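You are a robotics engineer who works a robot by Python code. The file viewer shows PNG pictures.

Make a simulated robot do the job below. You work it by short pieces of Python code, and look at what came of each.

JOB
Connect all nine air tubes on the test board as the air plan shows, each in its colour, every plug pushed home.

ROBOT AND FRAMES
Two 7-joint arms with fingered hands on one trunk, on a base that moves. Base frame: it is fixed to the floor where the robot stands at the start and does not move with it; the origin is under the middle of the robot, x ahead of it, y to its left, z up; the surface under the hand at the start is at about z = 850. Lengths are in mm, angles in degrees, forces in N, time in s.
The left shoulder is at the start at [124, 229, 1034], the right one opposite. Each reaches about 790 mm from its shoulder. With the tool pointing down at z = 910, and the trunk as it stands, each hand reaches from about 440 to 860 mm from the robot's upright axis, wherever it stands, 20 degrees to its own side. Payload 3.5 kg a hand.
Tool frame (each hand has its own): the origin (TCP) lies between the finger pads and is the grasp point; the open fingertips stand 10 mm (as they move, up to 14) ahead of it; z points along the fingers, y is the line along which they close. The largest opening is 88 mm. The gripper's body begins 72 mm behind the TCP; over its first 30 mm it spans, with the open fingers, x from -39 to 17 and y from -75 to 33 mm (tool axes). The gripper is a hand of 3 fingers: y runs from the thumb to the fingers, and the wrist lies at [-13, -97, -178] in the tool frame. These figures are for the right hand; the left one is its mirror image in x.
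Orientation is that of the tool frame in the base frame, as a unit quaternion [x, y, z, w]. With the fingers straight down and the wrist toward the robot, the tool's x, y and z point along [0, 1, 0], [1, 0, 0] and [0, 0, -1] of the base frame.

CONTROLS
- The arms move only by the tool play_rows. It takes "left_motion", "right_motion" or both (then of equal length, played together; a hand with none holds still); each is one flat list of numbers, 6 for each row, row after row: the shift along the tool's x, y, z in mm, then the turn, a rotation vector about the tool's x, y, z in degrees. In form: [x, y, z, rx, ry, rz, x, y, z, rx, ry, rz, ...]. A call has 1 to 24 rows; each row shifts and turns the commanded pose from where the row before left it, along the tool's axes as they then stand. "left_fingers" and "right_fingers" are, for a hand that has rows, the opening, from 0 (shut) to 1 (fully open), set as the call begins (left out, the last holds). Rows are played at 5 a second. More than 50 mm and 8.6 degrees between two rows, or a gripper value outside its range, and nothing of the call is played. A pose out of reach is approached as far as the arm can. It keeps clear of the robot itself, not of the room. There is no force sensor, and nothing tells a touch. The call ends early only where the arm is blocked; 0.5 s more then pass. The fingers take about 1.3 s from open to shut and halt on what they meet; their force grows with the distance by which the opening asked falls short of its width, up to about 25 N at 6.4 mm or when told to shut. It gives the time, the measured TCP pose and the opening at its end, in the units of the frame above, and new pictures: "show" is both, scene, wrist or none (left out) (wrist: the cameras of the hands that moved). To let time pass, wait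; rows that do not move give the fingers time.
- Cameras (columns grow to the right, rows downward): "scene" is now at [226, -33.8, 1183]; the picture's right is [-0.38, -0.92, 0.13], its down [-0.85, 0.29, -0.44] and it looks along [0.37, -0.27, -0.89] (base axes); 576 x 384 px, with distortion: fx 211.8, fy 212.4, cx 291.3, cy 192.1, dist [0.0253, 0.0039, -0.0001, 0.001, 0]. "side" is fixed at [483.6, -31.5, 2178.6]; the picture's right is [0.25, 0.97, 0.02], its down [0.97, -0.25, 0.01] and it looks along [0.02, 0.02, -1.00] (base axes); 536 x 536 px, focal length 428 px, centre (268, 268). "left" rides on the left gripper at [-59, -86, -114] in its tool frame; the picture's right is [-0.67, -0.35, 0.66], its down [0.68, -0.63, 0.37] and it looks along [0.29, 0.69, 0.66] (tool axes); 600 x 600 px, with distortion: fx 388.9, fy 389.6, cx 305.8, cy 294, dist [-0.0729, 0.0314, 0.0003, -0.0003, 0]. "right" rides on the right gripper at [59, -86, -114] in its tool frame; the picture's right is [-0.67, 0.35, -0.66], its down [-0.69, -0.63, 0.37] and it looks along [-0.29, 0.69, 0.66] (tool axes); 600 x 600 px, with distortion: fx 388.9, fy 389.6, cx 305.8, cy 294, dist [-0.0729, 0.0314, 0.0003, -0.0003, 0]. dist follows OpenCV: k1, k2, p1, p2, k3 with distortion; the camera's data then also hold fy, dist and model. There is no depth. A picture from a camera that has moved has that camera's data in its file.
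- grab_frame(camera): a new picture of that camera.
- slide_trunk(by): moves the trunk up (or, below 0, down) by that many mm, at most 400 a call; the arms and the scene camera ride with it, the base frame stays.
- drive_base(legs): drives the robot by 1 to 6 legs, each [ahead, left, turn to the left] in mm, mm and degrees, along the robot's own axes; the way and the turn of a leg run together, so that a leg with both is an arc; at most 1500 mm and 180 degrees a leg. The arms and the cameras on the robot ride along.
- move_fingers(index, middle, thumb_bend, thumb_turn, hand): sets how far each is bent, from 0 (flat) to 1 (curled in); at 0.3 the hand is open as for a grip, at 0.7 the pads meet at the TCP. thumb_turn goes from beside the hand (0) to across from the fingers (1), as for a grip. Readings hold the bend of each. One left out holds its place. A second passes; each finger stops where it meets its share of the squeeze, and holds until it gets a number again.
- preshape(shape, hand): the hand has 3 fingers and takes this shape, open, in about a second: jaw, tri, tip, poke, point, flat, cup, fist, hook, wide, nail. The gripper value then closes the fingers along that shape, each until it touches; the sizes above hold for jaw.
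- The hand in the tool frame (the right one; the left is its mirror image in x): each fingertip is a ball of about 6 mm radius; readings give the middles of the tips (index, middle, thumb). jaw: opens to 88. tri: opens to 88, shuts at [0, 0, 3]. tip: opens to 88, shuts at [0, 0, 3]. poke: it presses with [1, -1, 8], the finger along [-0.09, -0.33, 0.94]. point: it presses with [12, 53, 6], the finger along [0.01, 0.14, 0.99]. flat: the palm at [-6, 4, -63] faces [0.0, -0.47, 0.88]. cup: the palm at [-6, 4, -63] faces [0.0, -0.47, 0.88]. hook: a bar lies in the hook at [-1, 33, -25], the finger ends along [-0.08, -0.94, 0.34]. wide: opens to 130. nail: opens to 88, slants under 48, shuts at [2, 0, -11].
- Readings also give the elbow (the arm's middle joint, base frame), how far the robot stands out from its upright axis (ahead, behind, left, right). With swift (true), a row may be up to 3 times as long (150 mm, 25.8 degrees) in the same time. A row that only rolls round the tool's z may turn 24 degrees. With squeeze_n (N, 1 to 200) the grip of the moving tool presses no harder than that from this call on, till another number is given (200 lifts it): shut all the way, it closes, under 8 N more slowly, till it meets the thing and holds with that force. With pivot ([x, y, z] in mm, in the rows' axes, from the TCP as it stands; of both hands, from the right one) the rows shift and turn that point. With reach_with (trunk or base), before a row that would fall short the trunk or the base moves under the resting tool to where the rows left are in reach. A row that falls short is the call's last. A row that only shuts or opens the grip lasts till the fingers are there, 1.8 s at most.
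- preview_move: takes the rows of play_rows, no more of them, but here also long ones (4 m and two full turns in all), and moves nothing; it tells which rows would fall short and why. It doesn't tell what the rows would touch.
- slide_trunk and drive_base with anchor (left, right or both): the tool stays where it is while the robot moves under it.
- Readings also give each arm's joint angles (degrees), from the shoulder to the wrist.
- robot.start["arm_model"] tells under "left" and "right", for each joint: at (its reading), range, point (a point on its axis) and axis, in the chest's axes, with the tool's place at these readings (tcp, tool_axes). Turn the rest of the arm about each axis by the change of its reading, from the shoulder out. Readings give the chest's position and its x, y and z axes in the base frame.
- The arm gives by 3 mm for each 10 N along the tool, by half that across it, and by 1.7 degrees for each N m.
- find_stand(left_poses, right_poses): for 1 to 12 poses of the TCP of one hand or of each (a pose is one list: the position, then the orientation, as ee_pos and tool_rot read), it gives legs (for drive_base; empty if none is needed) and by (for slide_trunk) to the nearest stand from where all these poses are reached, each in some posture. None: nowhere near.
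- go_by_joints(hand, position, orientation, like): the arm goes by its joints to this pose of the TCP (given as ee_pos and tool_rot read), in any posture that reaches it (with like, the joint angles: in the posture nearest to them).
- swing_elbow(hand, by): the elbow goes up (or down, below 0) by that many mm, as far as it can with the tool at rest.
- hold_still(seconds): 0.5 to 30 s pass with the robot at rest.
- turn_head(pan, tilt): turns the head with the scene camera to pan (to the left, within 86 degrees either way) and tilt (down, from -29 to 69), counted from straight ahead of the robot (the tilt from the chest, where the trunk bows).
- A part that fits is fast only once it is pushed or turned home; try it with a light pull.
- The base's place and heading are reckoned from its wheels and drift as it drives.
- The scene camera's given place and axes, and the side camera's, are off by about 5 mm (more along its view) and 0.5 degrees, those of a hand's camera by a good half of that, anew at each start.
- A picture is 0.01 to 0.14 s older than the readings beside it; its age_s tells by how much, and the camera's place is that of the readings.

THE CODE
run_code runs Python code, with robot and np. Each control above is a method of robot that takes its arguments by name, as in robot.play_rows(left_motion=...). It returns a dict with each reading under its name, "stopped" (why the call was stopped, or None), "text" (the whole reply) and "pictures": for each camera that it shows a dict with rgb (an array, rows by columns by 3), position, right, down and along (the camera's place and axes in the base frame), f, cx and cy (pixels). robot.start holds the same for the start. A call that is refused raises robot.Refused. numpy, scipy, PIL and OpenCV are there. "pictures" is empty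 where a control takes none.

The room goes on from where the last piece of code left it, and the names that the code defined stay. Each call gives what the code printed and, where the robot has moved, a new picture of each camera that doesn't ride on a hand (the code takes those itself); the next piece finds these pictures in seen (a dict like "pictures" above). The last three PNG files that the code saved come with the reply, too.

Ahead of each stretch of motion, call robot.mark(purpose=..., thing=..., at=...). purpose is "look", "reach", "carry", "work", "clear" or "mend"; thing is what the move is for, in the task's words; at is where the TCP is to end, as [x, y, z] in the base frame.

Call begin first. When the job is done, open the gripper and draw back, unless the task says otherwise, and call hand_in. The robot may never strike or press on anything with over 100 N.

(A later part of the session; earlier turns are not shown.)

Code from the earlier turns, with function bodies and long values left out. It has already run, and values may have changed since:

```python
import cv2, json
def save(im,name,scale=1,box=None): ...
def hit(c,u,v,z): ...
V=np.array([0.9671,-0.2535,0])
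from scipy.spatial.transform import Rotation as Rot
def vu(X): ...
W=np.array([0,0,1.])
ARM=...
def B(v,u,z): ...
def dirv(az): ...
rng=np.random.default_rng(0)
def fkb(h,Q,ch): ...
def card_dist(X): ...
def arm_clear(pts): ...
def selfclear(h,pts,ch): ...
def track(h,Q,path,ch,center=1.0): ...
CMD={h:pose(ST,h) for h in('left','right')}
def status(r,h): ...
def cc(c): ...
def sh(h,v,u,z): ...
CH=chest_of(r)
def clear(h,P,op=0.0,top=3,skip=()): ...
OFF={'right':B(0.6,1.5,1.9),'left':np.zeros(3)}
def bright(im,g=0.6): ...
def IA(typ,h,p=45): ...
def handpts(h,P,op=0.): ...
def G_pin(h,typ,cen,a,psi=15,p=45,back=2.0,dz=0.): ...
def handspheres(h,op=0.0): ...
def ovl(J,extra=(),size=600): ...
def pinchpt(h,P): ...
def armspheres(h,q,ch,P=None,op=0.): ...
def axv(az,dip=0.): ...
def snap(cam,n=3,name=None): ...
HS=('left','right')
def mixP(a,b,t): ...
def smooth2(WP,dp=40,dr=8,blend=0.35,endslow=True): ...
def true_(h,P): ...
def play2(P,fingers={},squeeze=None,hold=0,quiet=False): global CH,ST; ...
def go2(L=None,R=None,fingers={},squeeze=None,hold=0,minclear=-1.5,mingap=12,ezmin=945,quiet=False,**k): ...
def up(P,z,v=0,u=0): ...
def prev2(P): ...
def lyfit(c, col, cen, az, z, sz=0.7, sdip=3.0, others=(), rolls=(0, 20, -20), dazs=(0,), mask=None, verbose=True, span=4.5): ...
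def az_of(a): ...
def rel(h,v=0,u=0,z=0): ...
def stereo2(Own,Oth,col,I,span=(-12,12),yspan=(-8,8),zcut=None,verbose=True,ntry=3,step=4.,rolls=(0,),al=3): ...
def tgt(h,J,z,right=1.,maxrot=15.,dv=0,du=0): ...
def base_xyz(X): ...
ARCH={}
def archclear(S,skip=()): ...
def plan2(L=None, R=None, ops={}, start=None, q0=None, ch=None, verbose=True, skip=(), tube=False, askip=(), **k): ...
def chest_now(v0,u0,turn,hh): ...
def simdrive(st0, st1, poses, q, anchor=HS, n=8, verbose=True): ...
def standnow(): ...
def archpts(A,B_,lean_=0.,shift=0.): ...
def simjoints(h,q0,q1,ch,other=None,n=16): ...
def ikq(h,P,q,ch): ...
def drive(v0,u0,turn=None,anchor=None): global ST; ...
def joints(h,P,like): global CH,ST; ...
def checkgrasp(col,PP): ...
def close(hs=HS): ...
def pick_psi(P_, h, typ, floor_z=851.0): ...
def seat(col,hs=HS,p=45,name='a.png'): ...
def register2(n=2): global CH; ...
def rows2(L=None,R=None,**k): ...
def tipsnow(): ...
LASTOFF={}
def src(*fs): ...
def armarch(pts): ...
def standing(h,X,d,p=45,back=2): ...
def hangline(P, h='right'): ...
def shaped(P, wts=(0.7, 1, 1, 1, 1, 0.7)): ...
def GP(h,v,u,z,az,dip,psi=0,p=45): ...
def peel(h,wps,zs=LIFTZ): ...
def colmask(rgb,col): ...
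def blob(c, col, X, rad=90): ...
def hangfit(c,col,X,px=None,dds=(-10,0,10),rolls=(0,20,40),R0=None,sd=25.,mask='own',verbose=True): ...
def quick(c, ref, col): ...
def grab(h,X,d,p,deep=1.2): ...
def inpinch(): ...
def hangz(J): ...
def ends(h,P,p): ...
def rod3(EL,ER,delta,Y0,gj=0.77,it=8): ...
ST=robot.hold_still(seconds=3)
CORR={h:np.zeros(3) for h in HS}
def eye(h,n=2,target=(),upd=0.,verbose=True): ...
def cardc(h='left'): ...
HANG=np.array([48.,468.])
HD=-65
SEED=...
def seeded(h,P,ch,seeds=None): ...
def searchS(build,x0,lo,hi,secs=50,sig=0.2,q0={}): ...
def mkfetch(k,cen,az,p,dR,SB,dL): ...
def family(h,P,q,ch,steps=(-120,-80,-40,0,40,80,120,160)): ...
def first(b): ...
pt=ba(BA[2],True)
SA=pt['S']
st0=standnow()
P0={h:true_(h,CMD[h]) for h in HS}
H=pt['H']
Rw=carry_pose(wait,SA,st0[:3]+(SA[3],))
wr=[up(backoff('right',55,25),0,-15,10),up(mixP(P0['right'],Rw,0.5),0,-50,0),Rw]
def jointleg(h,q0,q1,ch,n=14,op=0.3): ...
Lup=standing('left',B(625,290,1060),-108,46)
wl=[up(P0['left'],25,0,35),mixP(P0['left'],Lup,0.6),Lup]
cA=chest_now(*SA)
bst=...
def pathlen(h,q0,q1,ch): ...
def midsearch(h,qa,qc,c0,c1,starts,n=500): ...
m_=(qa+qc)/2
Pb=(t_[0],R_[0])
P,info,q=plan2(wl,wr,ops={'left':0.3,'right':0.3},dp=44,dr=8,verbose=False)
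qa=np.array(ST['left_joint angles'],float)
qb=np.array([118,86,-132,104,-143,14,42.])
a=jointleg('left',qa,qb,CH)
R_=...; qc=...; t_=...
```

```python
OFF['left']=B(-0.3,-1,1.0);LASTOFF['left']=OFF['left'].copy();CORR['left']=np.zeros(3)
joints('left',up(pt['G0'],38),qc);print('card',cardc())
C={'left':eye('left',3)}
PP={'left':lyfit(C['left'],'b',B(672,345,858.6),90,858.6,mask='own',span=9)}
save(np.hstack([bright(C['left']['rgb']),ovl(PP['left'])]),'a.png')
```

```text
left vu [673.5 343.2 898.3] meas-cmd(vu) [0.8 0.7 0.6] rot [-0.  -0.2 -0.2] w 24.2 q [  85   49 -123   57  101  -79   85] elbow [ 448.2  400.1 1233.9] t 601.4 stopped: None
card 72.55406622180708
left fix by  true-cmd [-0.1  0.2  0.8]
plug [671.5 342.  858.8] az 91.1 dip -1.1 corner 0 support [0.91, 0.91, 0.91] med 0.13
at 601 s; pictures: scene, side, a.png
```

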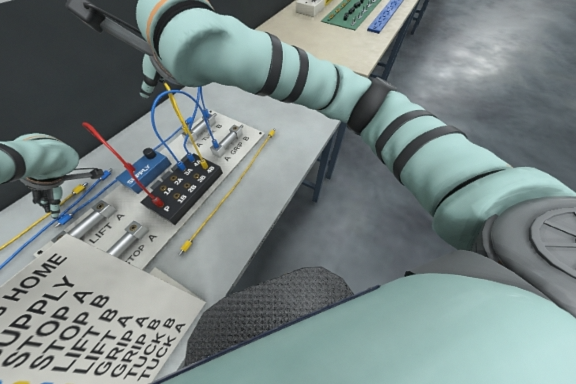

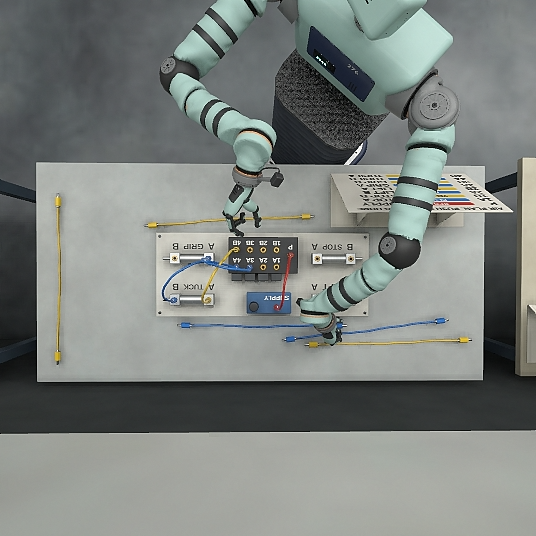

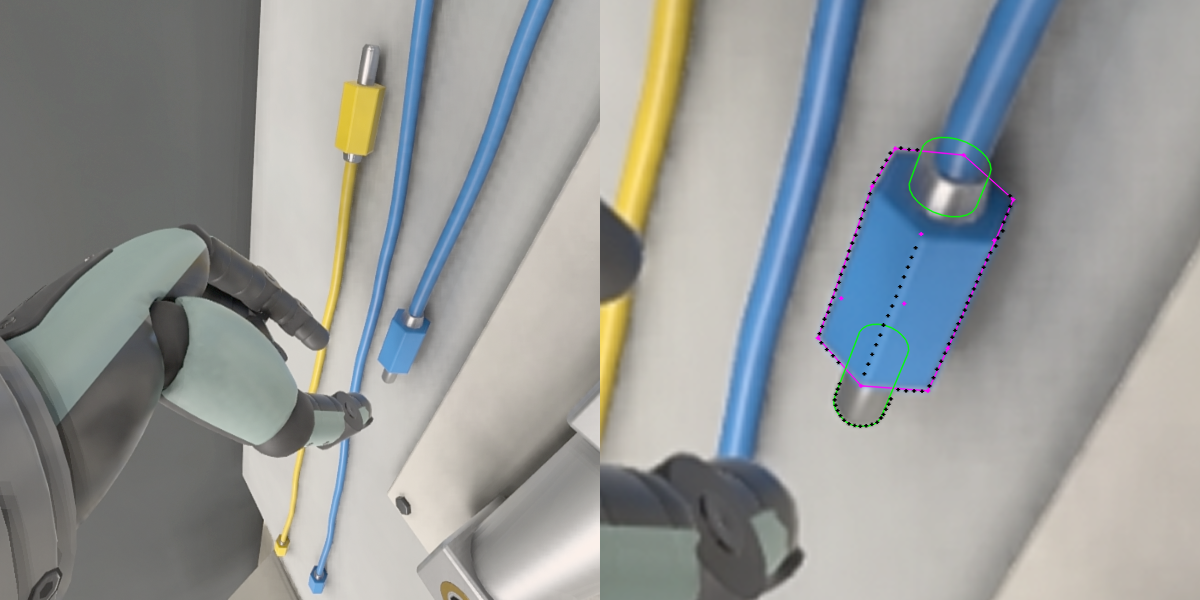

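```python
c=C['left'];k=cc(c);m=colmask(c['rgb'],'b');o=[]
for y in(280,310,340,370,400):
    xs=np.nonzero(m[y,345:388 if y<335 else 375])[0]
    if len(xs): o.append(vu(hit(k,345+xs.mean(),y,854.)))
print(np.round(o,1),'plug',vu(PP['left']['cw']),ST['left_fingertips'])
for op in(0.2,0.22,0.25):
    G_=G_pin('left','A',PP['left']['cw'],axv(91),9,50,2,-0.8);N,A=handspheres('left',op);X=G_[0]+A[:,:3]@G_[1].T;print(op,'index',vu(X[0]),'thumb',vu(X[N.index('thumb')]),clear('left',G_,op,5))
```

```text
[[698.  328.5 854. ]
 [696.3 346.  854. ]
 [695.3 366.4 854. ]
 [694.2 389.7 854. ]] plug [671.5 342.  858.8] [[-0.3, 19.3, 3.8], [6.9, -3.4, -40.2], [-0.1, -19.8, 3.5]]
0.2 index [687.3 340.6 855.2] thumb [656.3 339.6 861. ] [('index/table', -1.8), ('thumb/table', 4.0), ('thumb/board', 8.2), ('camera/supply', 12.4), ('middle/table', 24.6)]
0.22 index [688.2 340.6 855. ] thumb [655.4 339.6 861.2] [('index/table', -2.0), ('thumb/table', 4.2), ('thumb/board', 7.4), ('camera/supply', 12.4), ('middle/table', 24.6)]
0.25 index [689.5 340.6 854.8] thumb [654.1 339.6 861.4] [('index/table', -2.2), ('thumb/table', 4.4), ('thumb/board', 6.1), ('camera/supply', 12.4), ('middle/table', 24.6)]
at 601 s; pictures: none, as the robot has not moved
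```

```python
def descend1(h,col,PP_,c,p,op=None,shift=np.zeros(3),dz=-0.8):
    OFF[h]=OFF[h]*0.3+0.7*c['off'];psi=pick_psi(PP_,h,'A');a=axv(az_of(PP_['a']),max(0,np.degrees(np.arcsin(-PP_['a'][2]))));PP_['psi']=psi
    G_=G_pin(h,'A',PP_['cw']-(c['off']-OFF[h])+shift,a,psi,p,2,dz);print(h,'psi %.0f'%psi,clear(h,G_,op or 0.27,4));return G_
G_=descend1('left','b',PP['left'],C['left'],50,0.23,B(-0.8,0,0))
robot.mark(purpose="reach",thing="left plug of the blue tube",at=base_xyz(G_[0]))
go2([up(G_,24),up(G_,12),G_],None,fingers={'left':0.23},minclear=-4,dp=10)
E=checkgrasp('b',PP);print('card',cardc())
```

```text
left psi 9 [('index/table', -2.0), ('thumb/table', 4.3), ('thumb/board', 6.1), ('camera/supply', 12.3)]
left vu [671.5 337.6 861.7] meas-cmd(vu) [ 0.1 -0.8  2.4] rot [0.  0.2 0.1] w 20.1 q [  79   42 -122   46  101  -79   84] elbow [ 438.   377.7 1194.6] t 602.7 stopped: None
left plug-pinch (along,left,up) [ 0.1  1.  -0.9] sup 0.74 tip z [857.7 863.3] true-cmd [-0.7 -0.6  2.8]
card 42.91317184513217
at 603 s; pictures: scene, side, a.png
```

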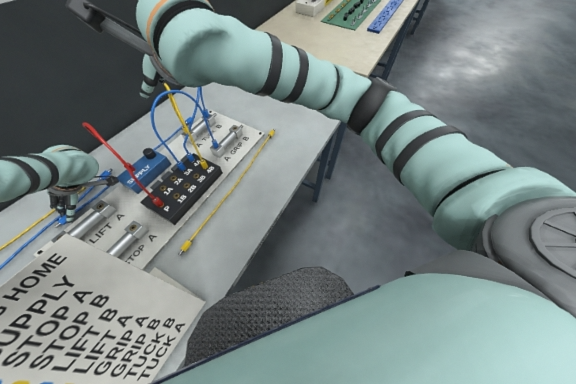

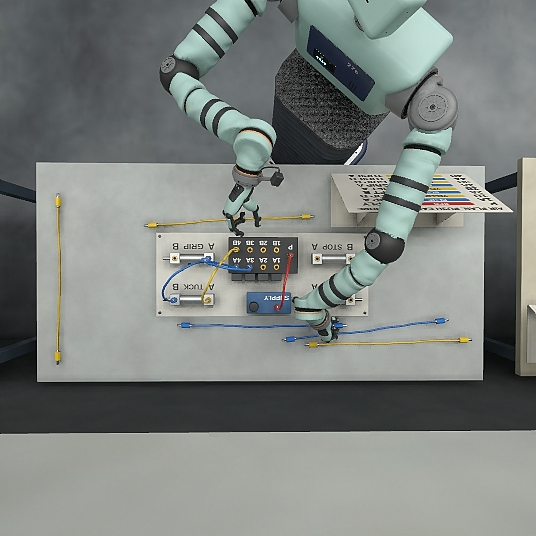

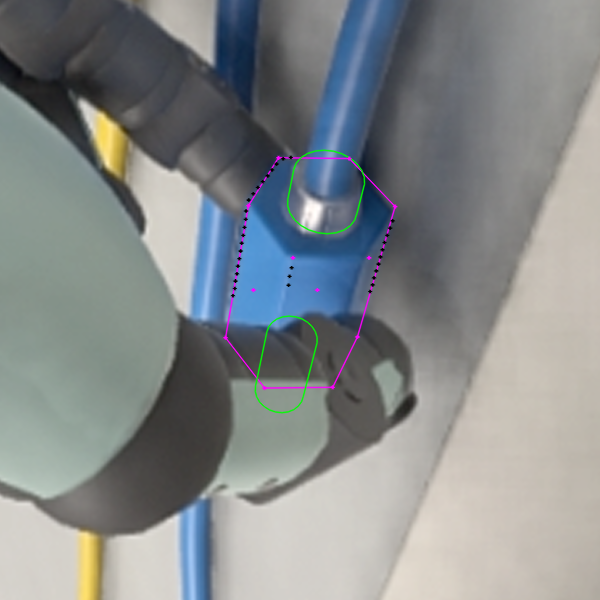

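```python
print(close(('left',)));Is=seat('b',('left',),p=50);inpinch()
OFF['left']=B(-0.3,-0.6,1.3);p_=50
LIFTZ=[8,26,52,82,116,156,198,240,278,310,337,360,380,398,413,426,437,446,454,461,467,473,480,490]
w1=[GP('left',671,346,880,91,0,7,p_),GP('left',673,378,958,90,-14,2,p_),GP('left',676,412,1068,88,-28,0,p_),GP('left',680,440,1198,82,-38,0,p_),GP('left',682,435,1350,72,-46,0,p_)]
P1=peel('left',w1,LIFTZ);T=track('left',ST['left_joint angles'],P1['left'][1:],CH);print({k:T[k].round(1) for k in('err','mg','card','ez')},np.abs(T['hist'][:,0,5]).max().round(),T['Q'][0].round());prev2(P1)
print(max(np.degrees(Rot.from_matrix(a[1].T@b[1]).magnitude()) for a,b in zip(P1['left'][:-1],P1['left'][1:])),max(np.linalg.norm(a[0]-b[0]) for a,b in zip(P1['left'][:-1],P1['left'][1:])),min(archclear(handpts('left',x))[0] for x in P1['left']),armarch(fkb('left',T['hist'][:,0],CH)[2]).min())
top=vu(H+dirv(pt['a0'])*HANG[0]+W*HANG[1])
w2=[GP('left',625,390,1610,58,-58,0,p_+2),GP('left',*top,pt['a0'],HD,0,p_+4)]
P2,info,q=plan2(w2,None,start={'left':P1['left'][-1],'right':true_('right',CMD['right'])},q0={'left':T['Q'][0],'right':ST['right_joint angles']},dp=44,dr=8);P2=shaped(P2)
for i,o in enumerate(hangline(P2,'left')):
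    if i%2: print(i+1,vu(pinchpt('left',P2['left'][i+1])).round(),o)
```

```text
left tips [[-1.3, 9.5, 2.6], [0.2, -10.8, 2.0]] apart 20.4 w 10.1
True
left pads off their flats (deg) [-9. -2.] along [ 0.6 -1. ] pitch 47 sup 0.76
left centre-pinch in tool [-0.3 -0.8  0.1] along -0.2 yaw 6.6
{'err': array([0.]), 'mg': array([25.8]), 'card': array([41.5]), 'ez': array([1190.6])} 138.0 [ 108.   82.  -95.   92.   75. -134.   53.]
every row is in reach
5.779918232302201 43.768332599416354 34.55110418542714 42.14804093878017
   left {'err': 0.0, 'mg': 30, 'ez': 1369, 'card': 159, 'self': 72, 'clear': ('camera/plugP', 388.0, 1), 'q': [134, 27, -80, 40, 60, -126, 7], 'arch': (241, 'P-SUP', 1), 'archend': 377}
   {'gap': (122, 13), 'rows': 13}
2 [ 679.  432. 1360.] ([650, 346, 879], 194, 370)
4 [ 669.  424. 1402.] ([638, 342, 920], 187, 356)
6 [ 653.  411. 1473.] ([619, 335, 988], 182, 334)
8 [ 628.  382. 1546.] ([591, 314, 1059], 155, 297)
10 [ 595.  332. 1595.] ([557, 270, 1106], 103, 240)
12 [ 554.  263. 1616.] ([516, 206, 1126], 38, 165)
14 [ 518.  199. 1623.] ([481, 144, 1132], 39, 99)
16 [ 497.  161. 1626.] ([460, 108, 1134], 74, 65)
18 [ 491.  150. 1627.] ([454, 98, 1135], 70, 54)
at 604 s; pictures: scene, side, a.png
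```

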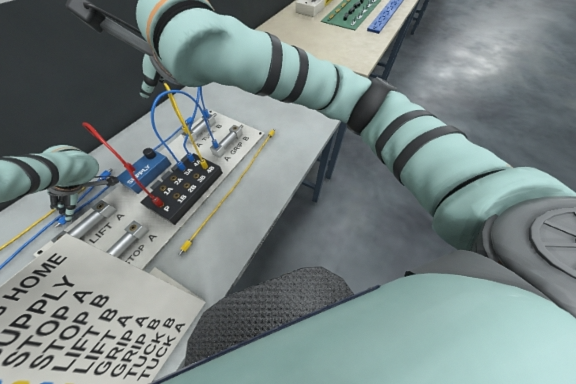

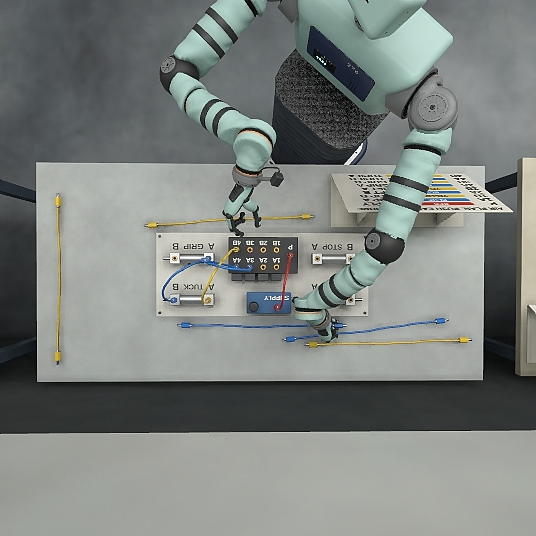

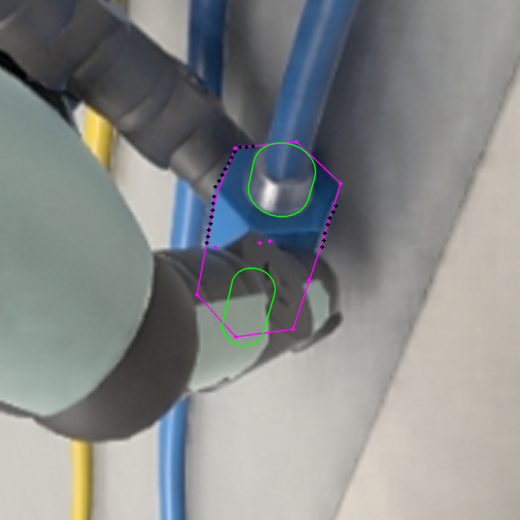

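```python
w1[3]=GP('left',686,440,1198,83,-38,0,p_);w1[4]=GP('left',696,432,1350,74,-46,0,p_)
P1=peel('left',w1,LIFTZ);assert prev2(P1)
robot.mark(purpose="carry",thing="blue tube, lifted by one plug, to the right hand",at=base_xyz(w2[-1][0]))
w2[0]=GP('left',640,390,1615,58,-58,0,p_+2)
P2,info,q=plan2(w2,None,start={'left':P1['left'][-1],'right':true_('right',CMD['right'])},q0={'left':T['Q'][0],'right':ST['right_joint angles']},dp=44,dr=8,verbose=False);P2=shaped(P2)
play2(P1)
assert np.linalg.norm(np.diff(np.array(ST['left_fingertips'])[[0,2]],axis=0))>18
assert prev2(P2);play2(P2)
cs=[snap('right',1) for i in range(3)];cl=snap('left',1)
save(np.hstack([bright(c['rgb']) for c in cs]),'b.png')
JU=stereo2(cl,None,'b',IA('A','left',54),(-8,8),(-4,4),rolls=(0,15,-15));Hz=hangz(JU);print(vu(Hz));save(ovl(JU),'a.png');tipsnow()
```

```text
every row is in reach
left vu [ 695.9  428.7 1348.5] meas-cmd(vu) [0.7 0.1 0.9] rot [-0.   0.1  0.3] w 11.3 q [ 123   77 -118   87   79 -125   55] elbow [ 417.1  520.8 1405.3] t 609.2 stopped: None
every row is in reach
left vu [ 489.8  149.6 1625.7] meas-cmd(vu) [-0.6  1.1  0.5] rot [-0.  -0.   0.1] w 9.8 q [ 141   29 -102   43   80 -123   13] elbow [ 275.2  313.9 1483. ] t 614.9 stopped: None
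left in hand: pitch 60.2 yaw -2.7 along 0.8 out 0.8 y -0.7 support [0.81] med 0.10 [33] lean [ 8.6 17. ] alts [[-0.9, 0.2, 0.5], [0.0, 0.2, 0.2]]
[ 475.2  119.6 1154.1]
614.9 {'left': ([[-1.6, 10.6, 3.1], [-2.7, -10.8, 1.8]], 9.8), 'right': ([[-0.3, 19.8, 2.7], [-0.1, -22.4, 1.6]], 32.0)}
at 617 s; pictures: scene, side, b.png, a.png
```

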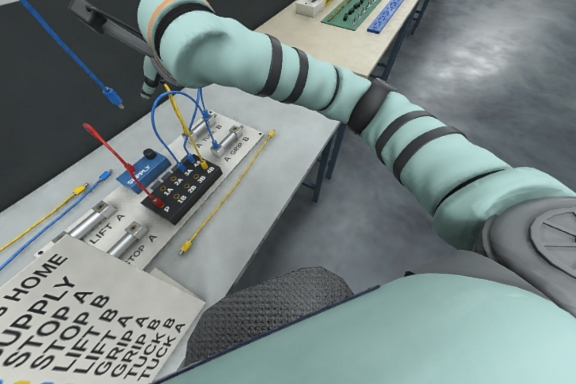

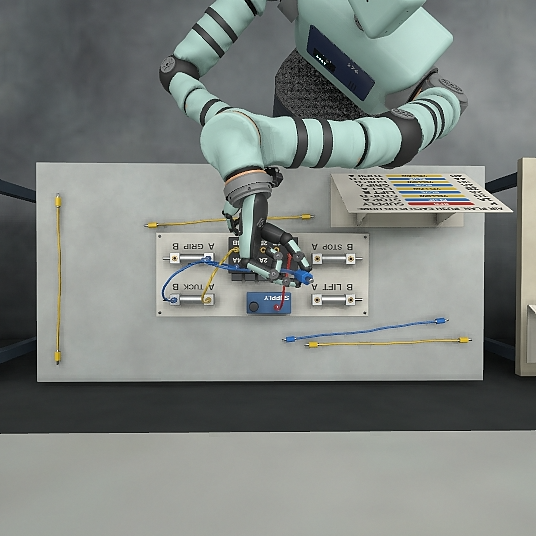

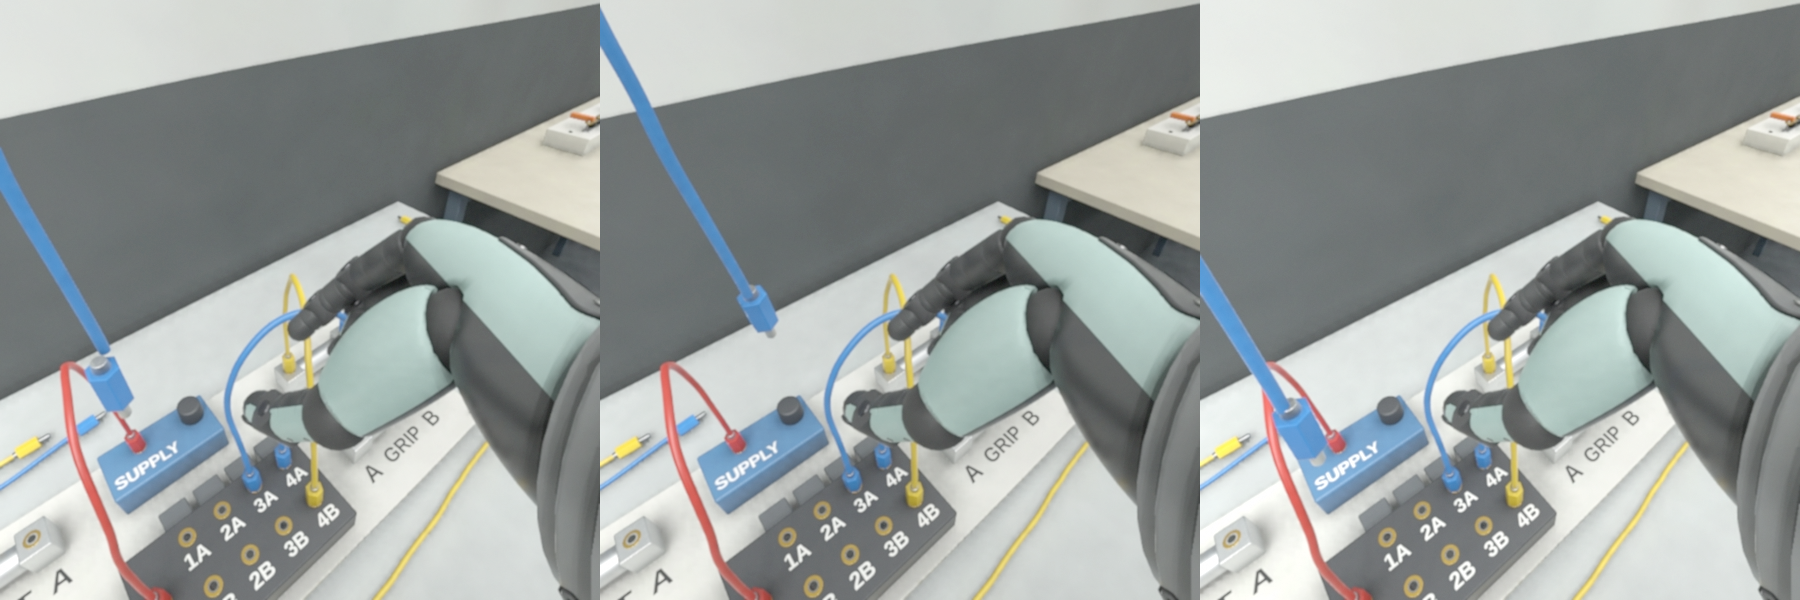

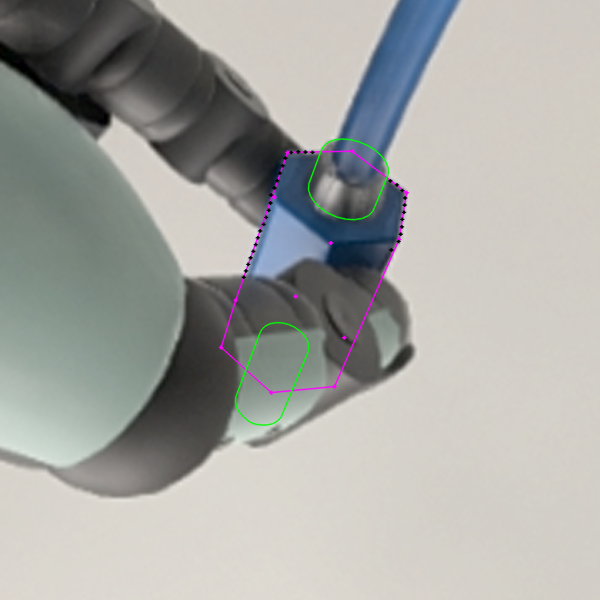

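```python
ST=robot.hold_still(seconds=9)
cs=[snap('right',1) for i in range(3)];cl=snap('left',1)
JU=stereo2(cl,None,'b',JU,(-2,8),(0,0),rolls=(0,));Hz=hangz(JU)+W*2
print(vu(Hz),[vu(hit(cc(c),*blob(c,'b',Hz,45),Hz[2])) for c in cs])
HG=hangfit(cs[-1],'b',Hz,px=blob(cs[-1],'b',Hz,45),dds=(-12,-6,0),rolls=(0,20,40))
def atheight(HG,z): o=np.array(HG['pic']['position']);return o+(HG['cw']-o)*(o[2]-z)/(o[2]-HG['cw'][2])
print(vu(atheight(HG,Hz[2])));save(np.hstack([ovl(HG),bright(cs[-1]['rgb'])]),'a.png')
```

```text
left in hand: pitch 64.2 yaw -6.2 along 1.1 out 0.8 y -0.7 support [0.82] med 0.11 [32] lean [ 3.5 15.8] alts [[1.3, 0.1, -0.2], [-0.6, 0.0, 0.1]]
[ 485.1  122.1 1155.5] [array([ 474.8,  119. , 1155.5]), array([ 474.6,  119. , 1155.5]), array([ 475.1,  119.2, 1155.5])]
hanging plug [ 472.7  119.2 1161. ] lean [ 2.4 -0.7] corner az 60 sup 0.91 med 0.12 dist 222
[ 478.1  119.1 1155.5]
at 633 s; pictures: scene, side, a.png
```

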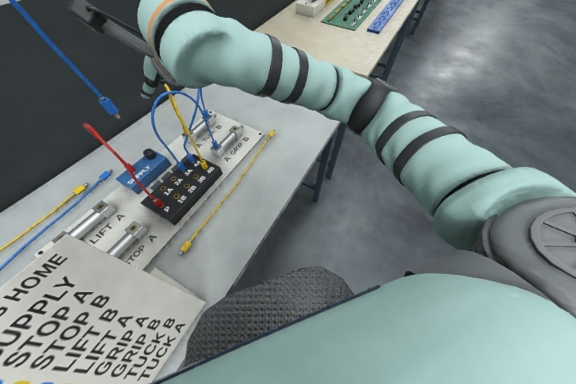

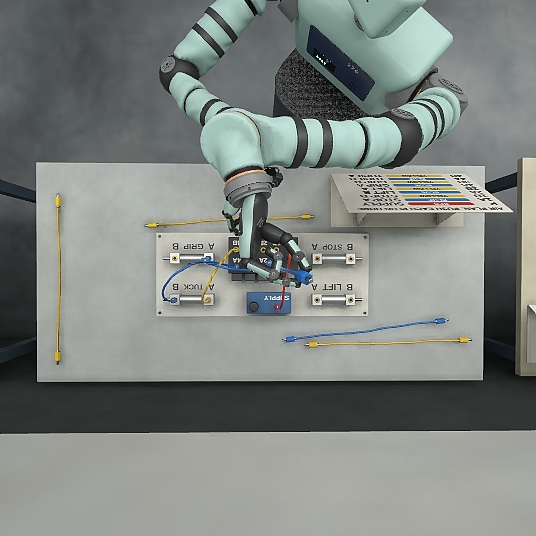

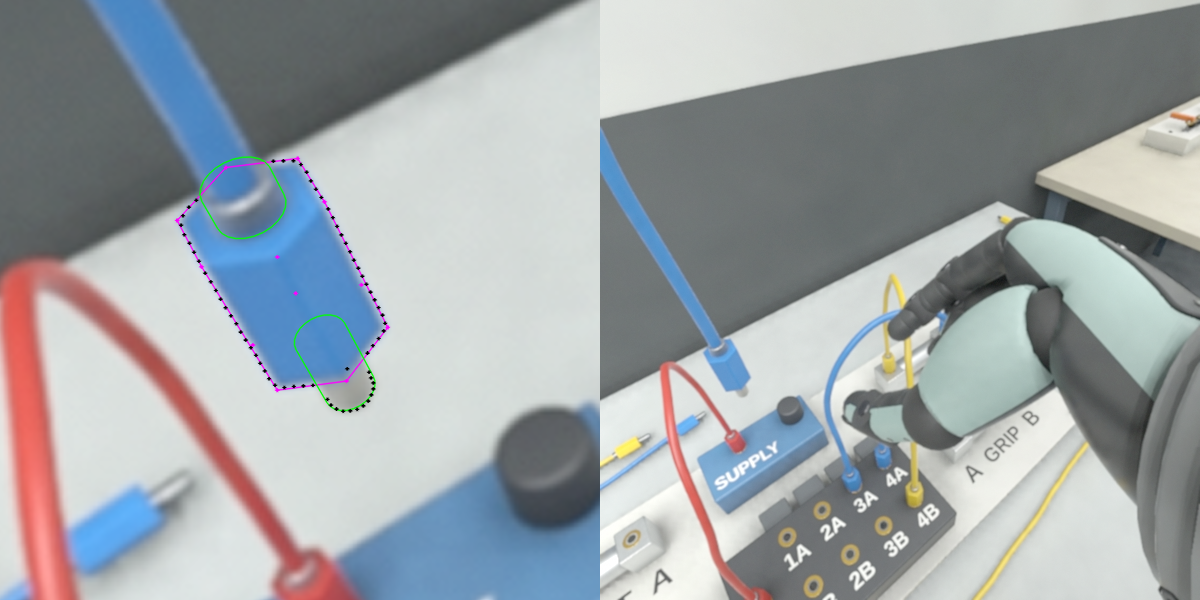

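```python
X=atheight(HG,Hz[2]);OFF['right']=cs[-1]['tool'][0]-CMD['right'][0];dG=56;pG=48
gr=standing('right',X,dG,pG);pre=(gr[0]-dirv(dG)*28+W*10,gr[1])
P,info,q=plan2(None,[pre],ops={'right':0.32},dp=30,dr=6);assert prev2(P) and info['right']['mg']>8
robot.mark(purpose="reach",thing="hanging plug of the blue tube",at=base_xyz(gr[0]))
play2(P,hold=1)
c=snap('right',2);HG2=hangfit(c,'b',X,px=blob(c,'b',X,35),dds=(-9,-5,0),rolls=(0,),R0=HG['Rw']);X2=atheight(HG2,Hz[2]);print(vu(X2),'by size',vu(np.array(c['position'])+(HG2['cw']-c['position'])*1.035))
save(ovl(HG2),'a.png');OFF['right']=c['tool'][0]-CMD['right'][0]
```

```text
right {'err': 0.0, 'mg': 30, 'ez': 1162, 'card': 245, 'self': 167, 'clear': ('index/plug3A', 229.9, 6), 'q': [75, 17, -42, 83, 70, -71, 98], 'arch': (73, '3A-GRIPA', 6), 'archend': 73}
   {'gap': (142, 0), 'rows': 6}
every row is in reach
right vu [ 459.9   94.4 1168.7] meas-cmd(vu) [-6.6 -2.9  8.5] rot [ 0.  -0.1 -0.1] w 32.0 q [ 76  18 -44  84  70 -70 100] elbow [  51.6  -69.6 1173.4] t 639.3 stopped: None
hanging plug [ 476.1  121.  1157.6] lean [ 0.3 -0.1] corner az 57 sup 0.85 med 0.13 dist 178
[ 477.9  121.3 1155.5] by size [ 480.   121.6 1153. ]
at 640 s; pictures: scene, side, a.png
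```

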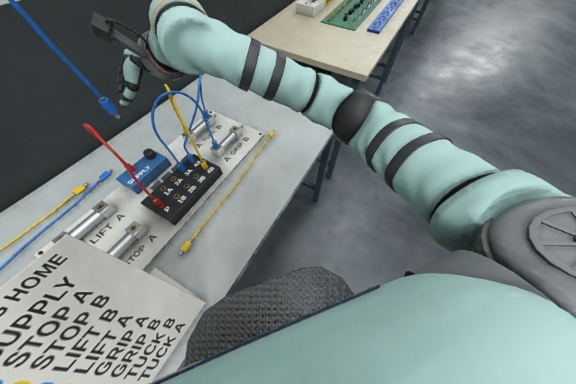

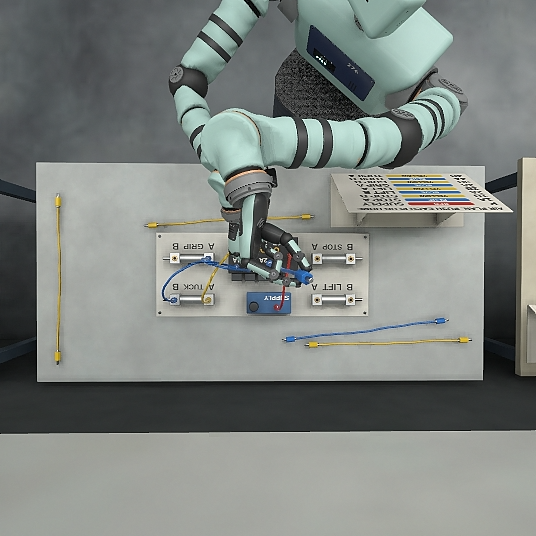

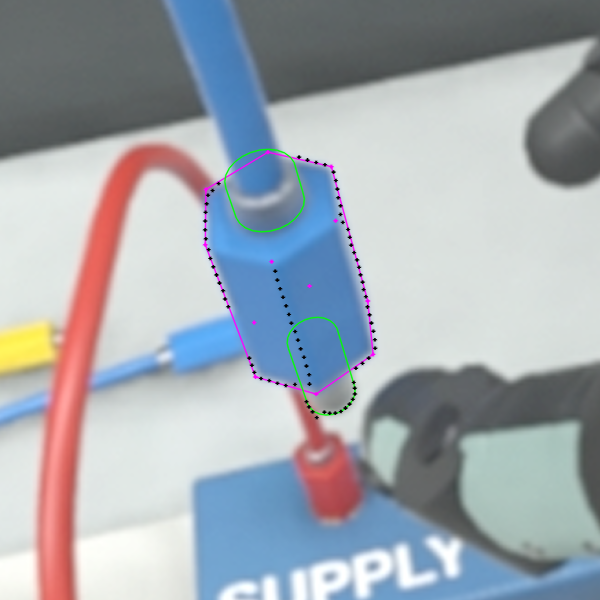

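```python
c=snap('right',1);Xq=X2+(quick(c,HG2,'b')-HG2['cw']);print(vu(Xq))
print(grab('right',Xq+B(0.4,0.3,-0.4),57,pG,0.3))
Is={'left':JU,'right':seat('b',('right',),p=48)['right']};inpinch()
```

```text
[ 478.2  122.4 1155.5]
right vu [ 477.8  122.6 1158.1] meas-cmd(vu) [-6.8 -1.4  8.6] rot [-0.  -0.1 -0. ] w 32.0 q [ 77  14 -45  80  68 -68  99] elbow [  65.7  -49.4 1172. ] t 646.5 stopped: None
   tcp off aim [-0.1  1.6 -0.5]
right tips [[2.1, 9.5, 2.6], [-2.8, -9.8, 1.4]] apart 19.9 w 10.3
True
right pads off their flats (deg) [-14.  15.] along [-0.5  0.7] pitch 49 sup 0.89
left centre-pinch in tool [ 0.6 -0.4  1.2] along 1.1 yaw -6.2
right centre-pinch in tool [-2.4  0.2 -2.8] along -0.0 yaw 5.0
at 649 s; pictures: scene, side, a.png
```

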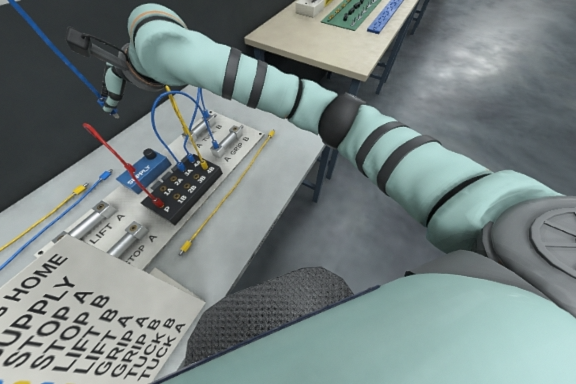

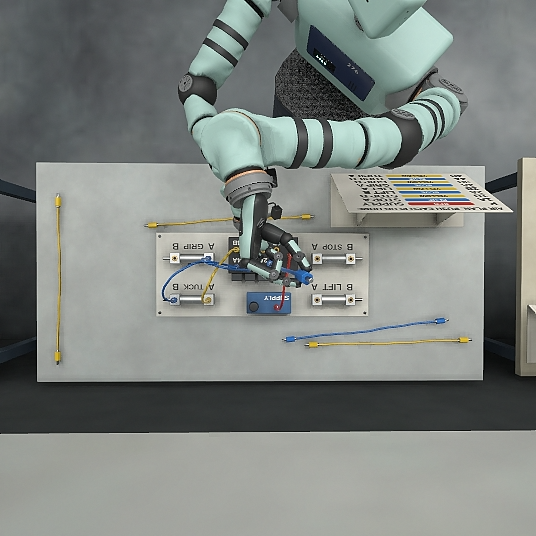

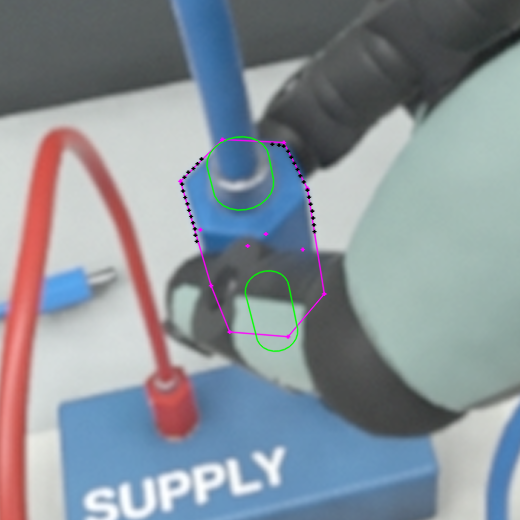

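```python
dd=vu(dirv(57)*-3.0)
robot.mark(purpose="mend",thing="regrip the blue plug on the middle of its flats",at=base_xyz(sh('right',dd[0],dd[1],0)[0]))
rows2(None,[rel('right')],fingers={'right':0.27},quiet=True)
rows2(None,[rel('right',dd[0]*.6,dd[1]*.6,0.6),rel('right',dd[0],dd[1],1.0)],quiet=True)
print(close(('right',)))
Is['right']=seat('b',('right',),p=48)['right'];Is['left']=seat('b',('left',),p=66,name='b.png')['left'];inpinch()
```

```text
right tips [[0.5, 11.0, 2.7], [0.0, -10.4, 1.9]] apart 21.4 w 11.9
True
right pads off their flats (deg) [0. 1.] along [0.2 0.7] pitch 51 sup 0.82
left pads off their flats (deg) [-6.  1.] along [-3.4 -1.1] pitch 68 sup 0.83
left centre-pinch in tool [ 0.9 -0.3  1.4] along 1.5 yaw -8.6
right centre-pinch in tool [ 0.1 -0.3 -0.9] along -0.7 yaw -1.5
at 654 s; pictures: scene, side, a.png, b.png
```

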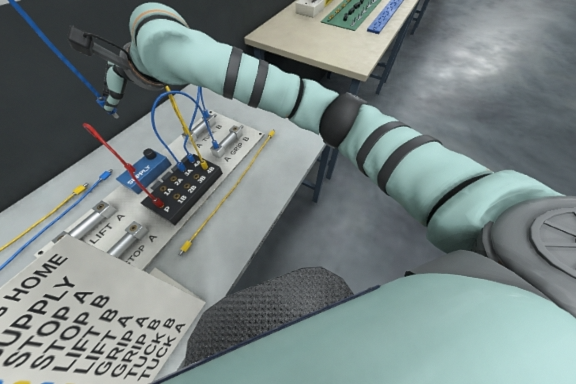

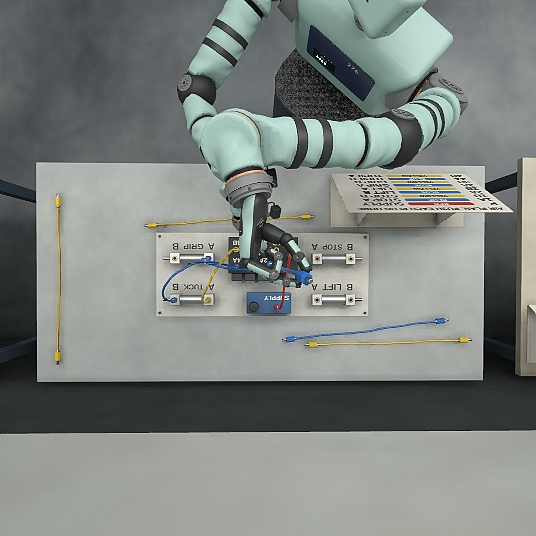

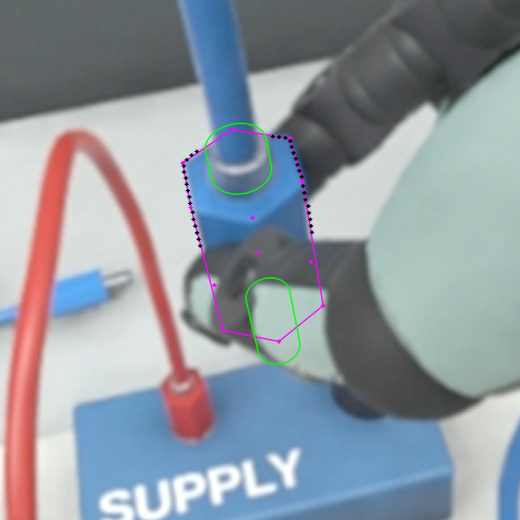

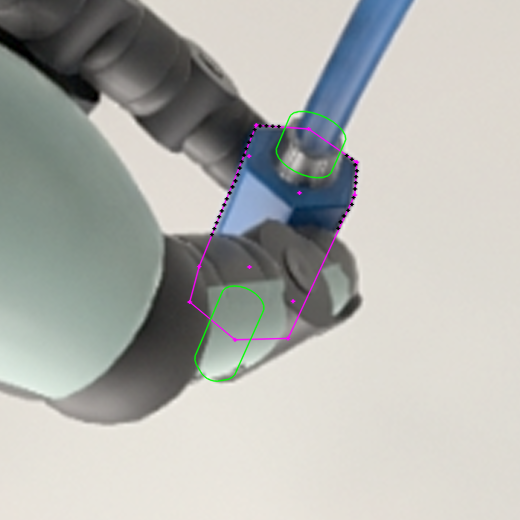

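```python
import time
PT={'left':'STOPA','right':'1A'}
sc=snap('scene');sd=snap('side');cl=snap('left');cr=snap('right')
save(np.hstack([cv2.resize(sc['rgb'],(900,600)),cv2.resize(sd['rgb'],(600,600))]),'a.png');save(np.hstack([cl['rgb'],cr['rgb']]),'b.png')
for h in HS: status(ST,h)
print(standnow(),{h:OFF[h].round(1) for h in HS});inpinch()
for h in HS: print(h,Is[h]['p'])
```

```text
left vu [ 489.7  149.5 1625.5] meas-cmd(vu) [-0.6  0.9  0.3] rot [-0.  -0.   0.1] w 9.6 q [ 142   29 -102   43   80 -123   13] elbow [ 275.2  313.9 1483. ] t 653.6 stopped: None
right vu [ 478.   121.2 1159.7] meas-cmd(vu) [-5.  -0.3  9.2] rot [-0.1 -0.1  0.1] w 11.9 q [ 77  14 -45  80  68 -68  99] elbow [  66.4  -53.6 1168.9] t 653.6 stopped: None
(np.float64(-49.3), np.float64(336.9), np.float64(-41.13162702972037), 201.0) {'left': array([-0.4, -0.5,  1.3]), 'right': array([-7.3, -1.2,  9.2])}
left centre-pinch in tool [ 0.9 -0.3  1.4] along 1.5 yaw -8.6
right centre-pinch in tool [ 0.1 -0.3 -0.9] along -0.7 yaw -1.5
left 67.55820903383476
right 51.47584162953205
at 654 s; pictures: a.png, b.png
```

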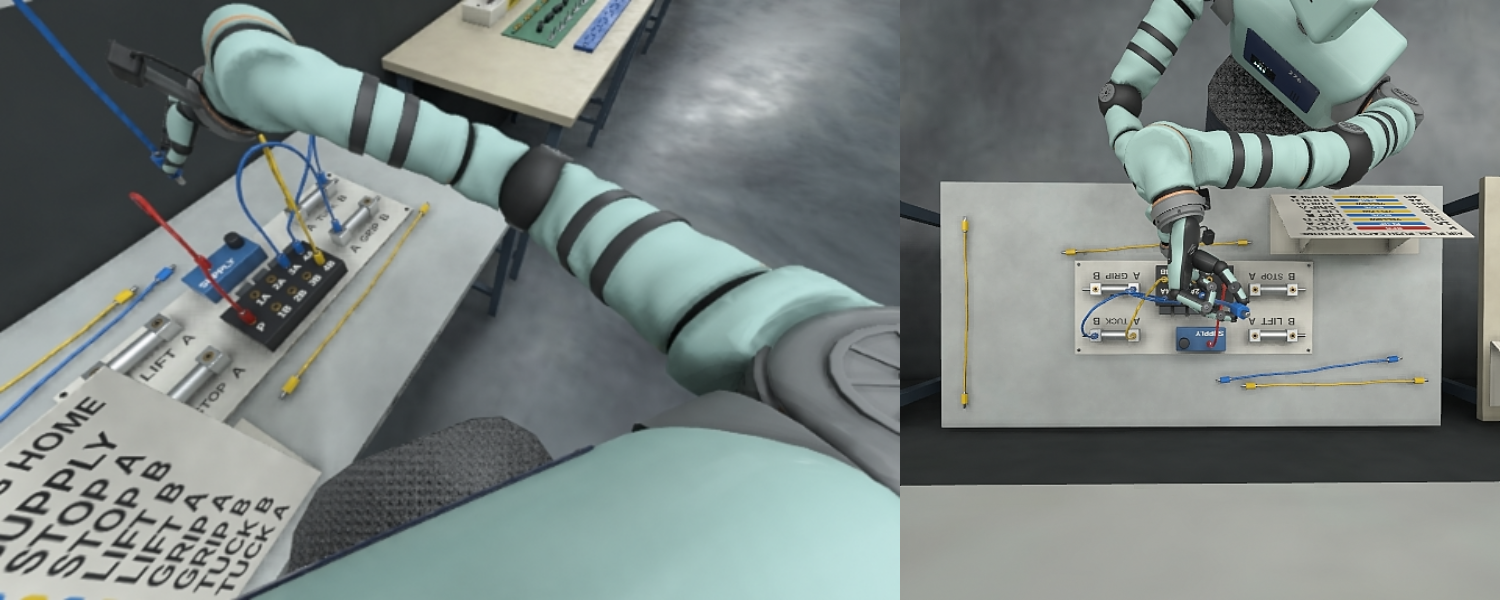

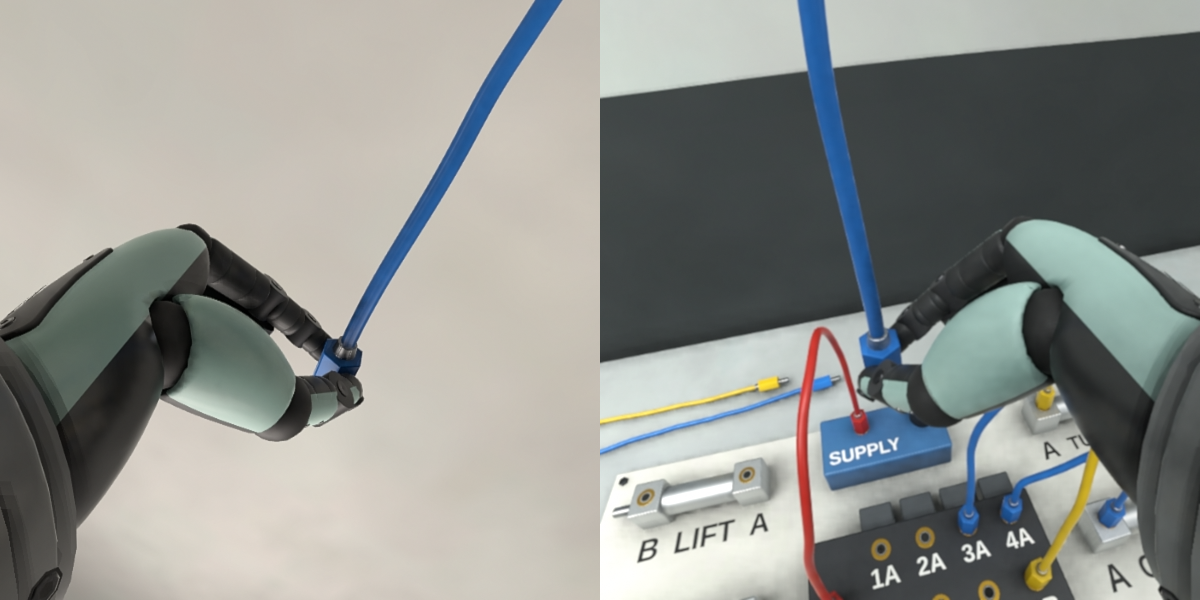

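```python
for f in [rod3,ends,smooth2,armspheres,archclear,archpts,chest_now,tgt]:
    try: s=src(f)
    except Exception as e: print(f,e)
H=pinchpt('right',true_('right',CMD['right']));print(vu(H),vu(pinchpt('left',true_('left',CMD['left']))))
for k_,A_ in ARCH.items(): print(k_,[vu(x).round().astype(int).tolist() for x in A_['X'][::5]])
```

```text
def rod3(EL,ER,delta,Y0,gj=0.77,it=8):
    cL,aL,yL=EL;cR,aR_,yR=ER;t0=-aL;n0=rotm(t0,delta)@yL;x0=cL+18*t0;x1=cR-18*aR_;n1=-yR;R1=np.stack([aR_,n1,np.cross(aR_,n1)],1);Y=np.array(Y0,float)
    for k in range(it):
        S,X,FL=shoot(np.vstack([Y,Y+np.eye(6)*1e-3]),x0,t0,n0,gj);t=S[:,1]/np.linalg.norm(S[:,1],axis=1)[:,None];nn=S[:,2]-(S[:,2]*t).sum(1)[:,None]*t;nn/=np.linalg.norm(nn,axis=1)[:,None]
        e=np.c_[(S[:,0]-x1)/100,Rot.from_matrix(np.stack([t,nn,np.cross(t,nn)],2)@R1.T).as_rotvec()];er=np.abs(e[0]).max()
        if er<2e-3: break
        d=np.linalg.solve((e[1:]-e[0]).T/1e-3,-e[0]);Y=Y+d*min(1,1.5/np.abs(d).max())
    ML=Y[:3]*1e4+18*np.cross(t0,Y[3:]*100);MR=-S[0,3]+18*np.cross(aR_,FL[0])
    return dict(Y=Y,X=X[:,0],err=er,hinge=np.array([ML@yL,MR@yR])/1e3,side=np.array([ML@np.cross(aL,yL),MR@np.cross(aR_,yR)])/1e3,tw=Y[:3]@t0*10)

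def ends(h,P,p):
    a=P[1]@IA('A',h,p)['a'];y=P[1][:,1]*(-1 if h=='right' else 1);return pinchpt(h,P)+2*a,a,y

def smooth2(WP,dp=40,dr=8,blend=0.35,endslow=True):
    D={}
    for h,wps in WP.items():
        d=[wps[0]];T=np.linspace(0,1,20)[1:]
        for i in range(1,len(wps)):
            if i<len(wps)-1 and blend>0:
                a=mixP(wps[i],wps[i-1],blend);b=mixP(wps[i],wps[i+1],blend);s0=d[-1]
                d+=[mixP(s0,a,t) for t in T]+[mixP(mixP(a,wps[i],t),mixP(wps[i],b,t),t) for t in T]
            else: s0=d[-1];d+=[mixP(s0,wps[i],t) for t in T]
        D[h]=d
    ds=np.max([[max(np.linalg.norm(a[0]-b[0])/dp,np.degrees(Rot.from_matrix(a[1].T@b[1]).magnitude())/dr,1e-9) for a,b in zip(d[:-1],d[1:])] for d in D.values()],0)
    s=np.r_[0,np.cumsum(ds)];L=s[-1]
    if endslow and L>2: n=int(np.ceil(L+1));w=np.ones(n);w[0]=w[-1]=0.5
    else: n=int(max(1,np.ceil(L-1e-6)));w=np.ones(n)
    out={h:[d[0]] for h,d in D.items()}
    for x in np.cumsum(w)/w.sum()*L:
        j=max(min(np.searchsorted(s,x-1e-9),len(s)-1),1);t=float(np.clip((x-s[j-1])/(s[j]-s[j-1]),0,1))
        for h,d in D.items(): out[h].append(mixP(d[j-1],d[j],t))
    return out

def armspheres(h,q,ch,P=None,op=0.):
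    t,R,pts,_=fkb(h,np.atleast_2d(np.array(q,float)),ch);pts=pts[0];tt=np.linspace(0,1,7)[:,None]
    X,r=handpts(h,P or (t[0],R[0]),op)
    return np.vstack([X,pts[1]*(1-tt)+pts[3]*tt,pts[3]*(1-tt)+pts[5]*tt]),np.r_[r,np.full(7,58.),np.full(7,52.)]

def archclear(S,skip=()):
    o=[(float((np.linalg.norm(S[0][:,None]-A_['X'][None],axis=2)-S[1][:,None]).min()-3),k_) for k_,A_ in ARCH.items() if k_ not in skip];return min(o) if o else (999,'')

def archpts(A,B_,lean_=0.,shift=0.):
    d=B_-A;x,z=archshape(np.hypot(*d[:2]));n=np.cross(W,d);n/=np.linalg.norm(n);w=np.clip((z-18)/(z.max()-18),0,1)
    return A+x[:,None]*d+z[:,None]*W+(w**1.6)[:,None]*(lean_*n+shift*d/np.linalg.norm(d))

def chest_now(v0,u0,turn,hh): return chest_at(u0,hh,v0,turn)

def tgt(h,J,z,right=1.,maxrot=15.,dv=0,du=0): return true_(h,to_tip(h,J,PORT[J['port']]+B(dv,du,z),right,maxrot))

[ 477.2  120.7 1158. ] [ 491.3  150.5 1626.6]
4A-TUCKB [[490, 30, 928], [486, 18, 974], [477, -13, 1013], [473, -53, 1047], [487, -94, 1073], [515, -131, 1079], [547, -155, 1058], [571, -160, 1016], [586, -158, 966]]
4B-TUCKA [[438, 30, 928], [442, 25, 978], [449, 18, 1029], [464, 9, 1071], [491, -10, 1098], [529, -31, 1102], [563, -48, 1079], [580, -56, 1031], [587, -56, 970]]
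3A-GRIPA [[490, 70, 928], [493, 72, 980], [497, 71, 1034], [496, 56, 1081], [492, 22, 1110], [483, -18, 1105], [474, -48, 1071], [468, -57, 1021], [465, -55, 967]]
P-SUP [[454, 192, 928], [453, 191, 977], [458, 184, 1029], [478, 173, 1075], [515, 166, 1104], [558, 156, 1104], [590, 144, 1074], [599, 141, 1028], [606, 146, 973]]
at 654 s; pictures: none, as the robot has not moved
```

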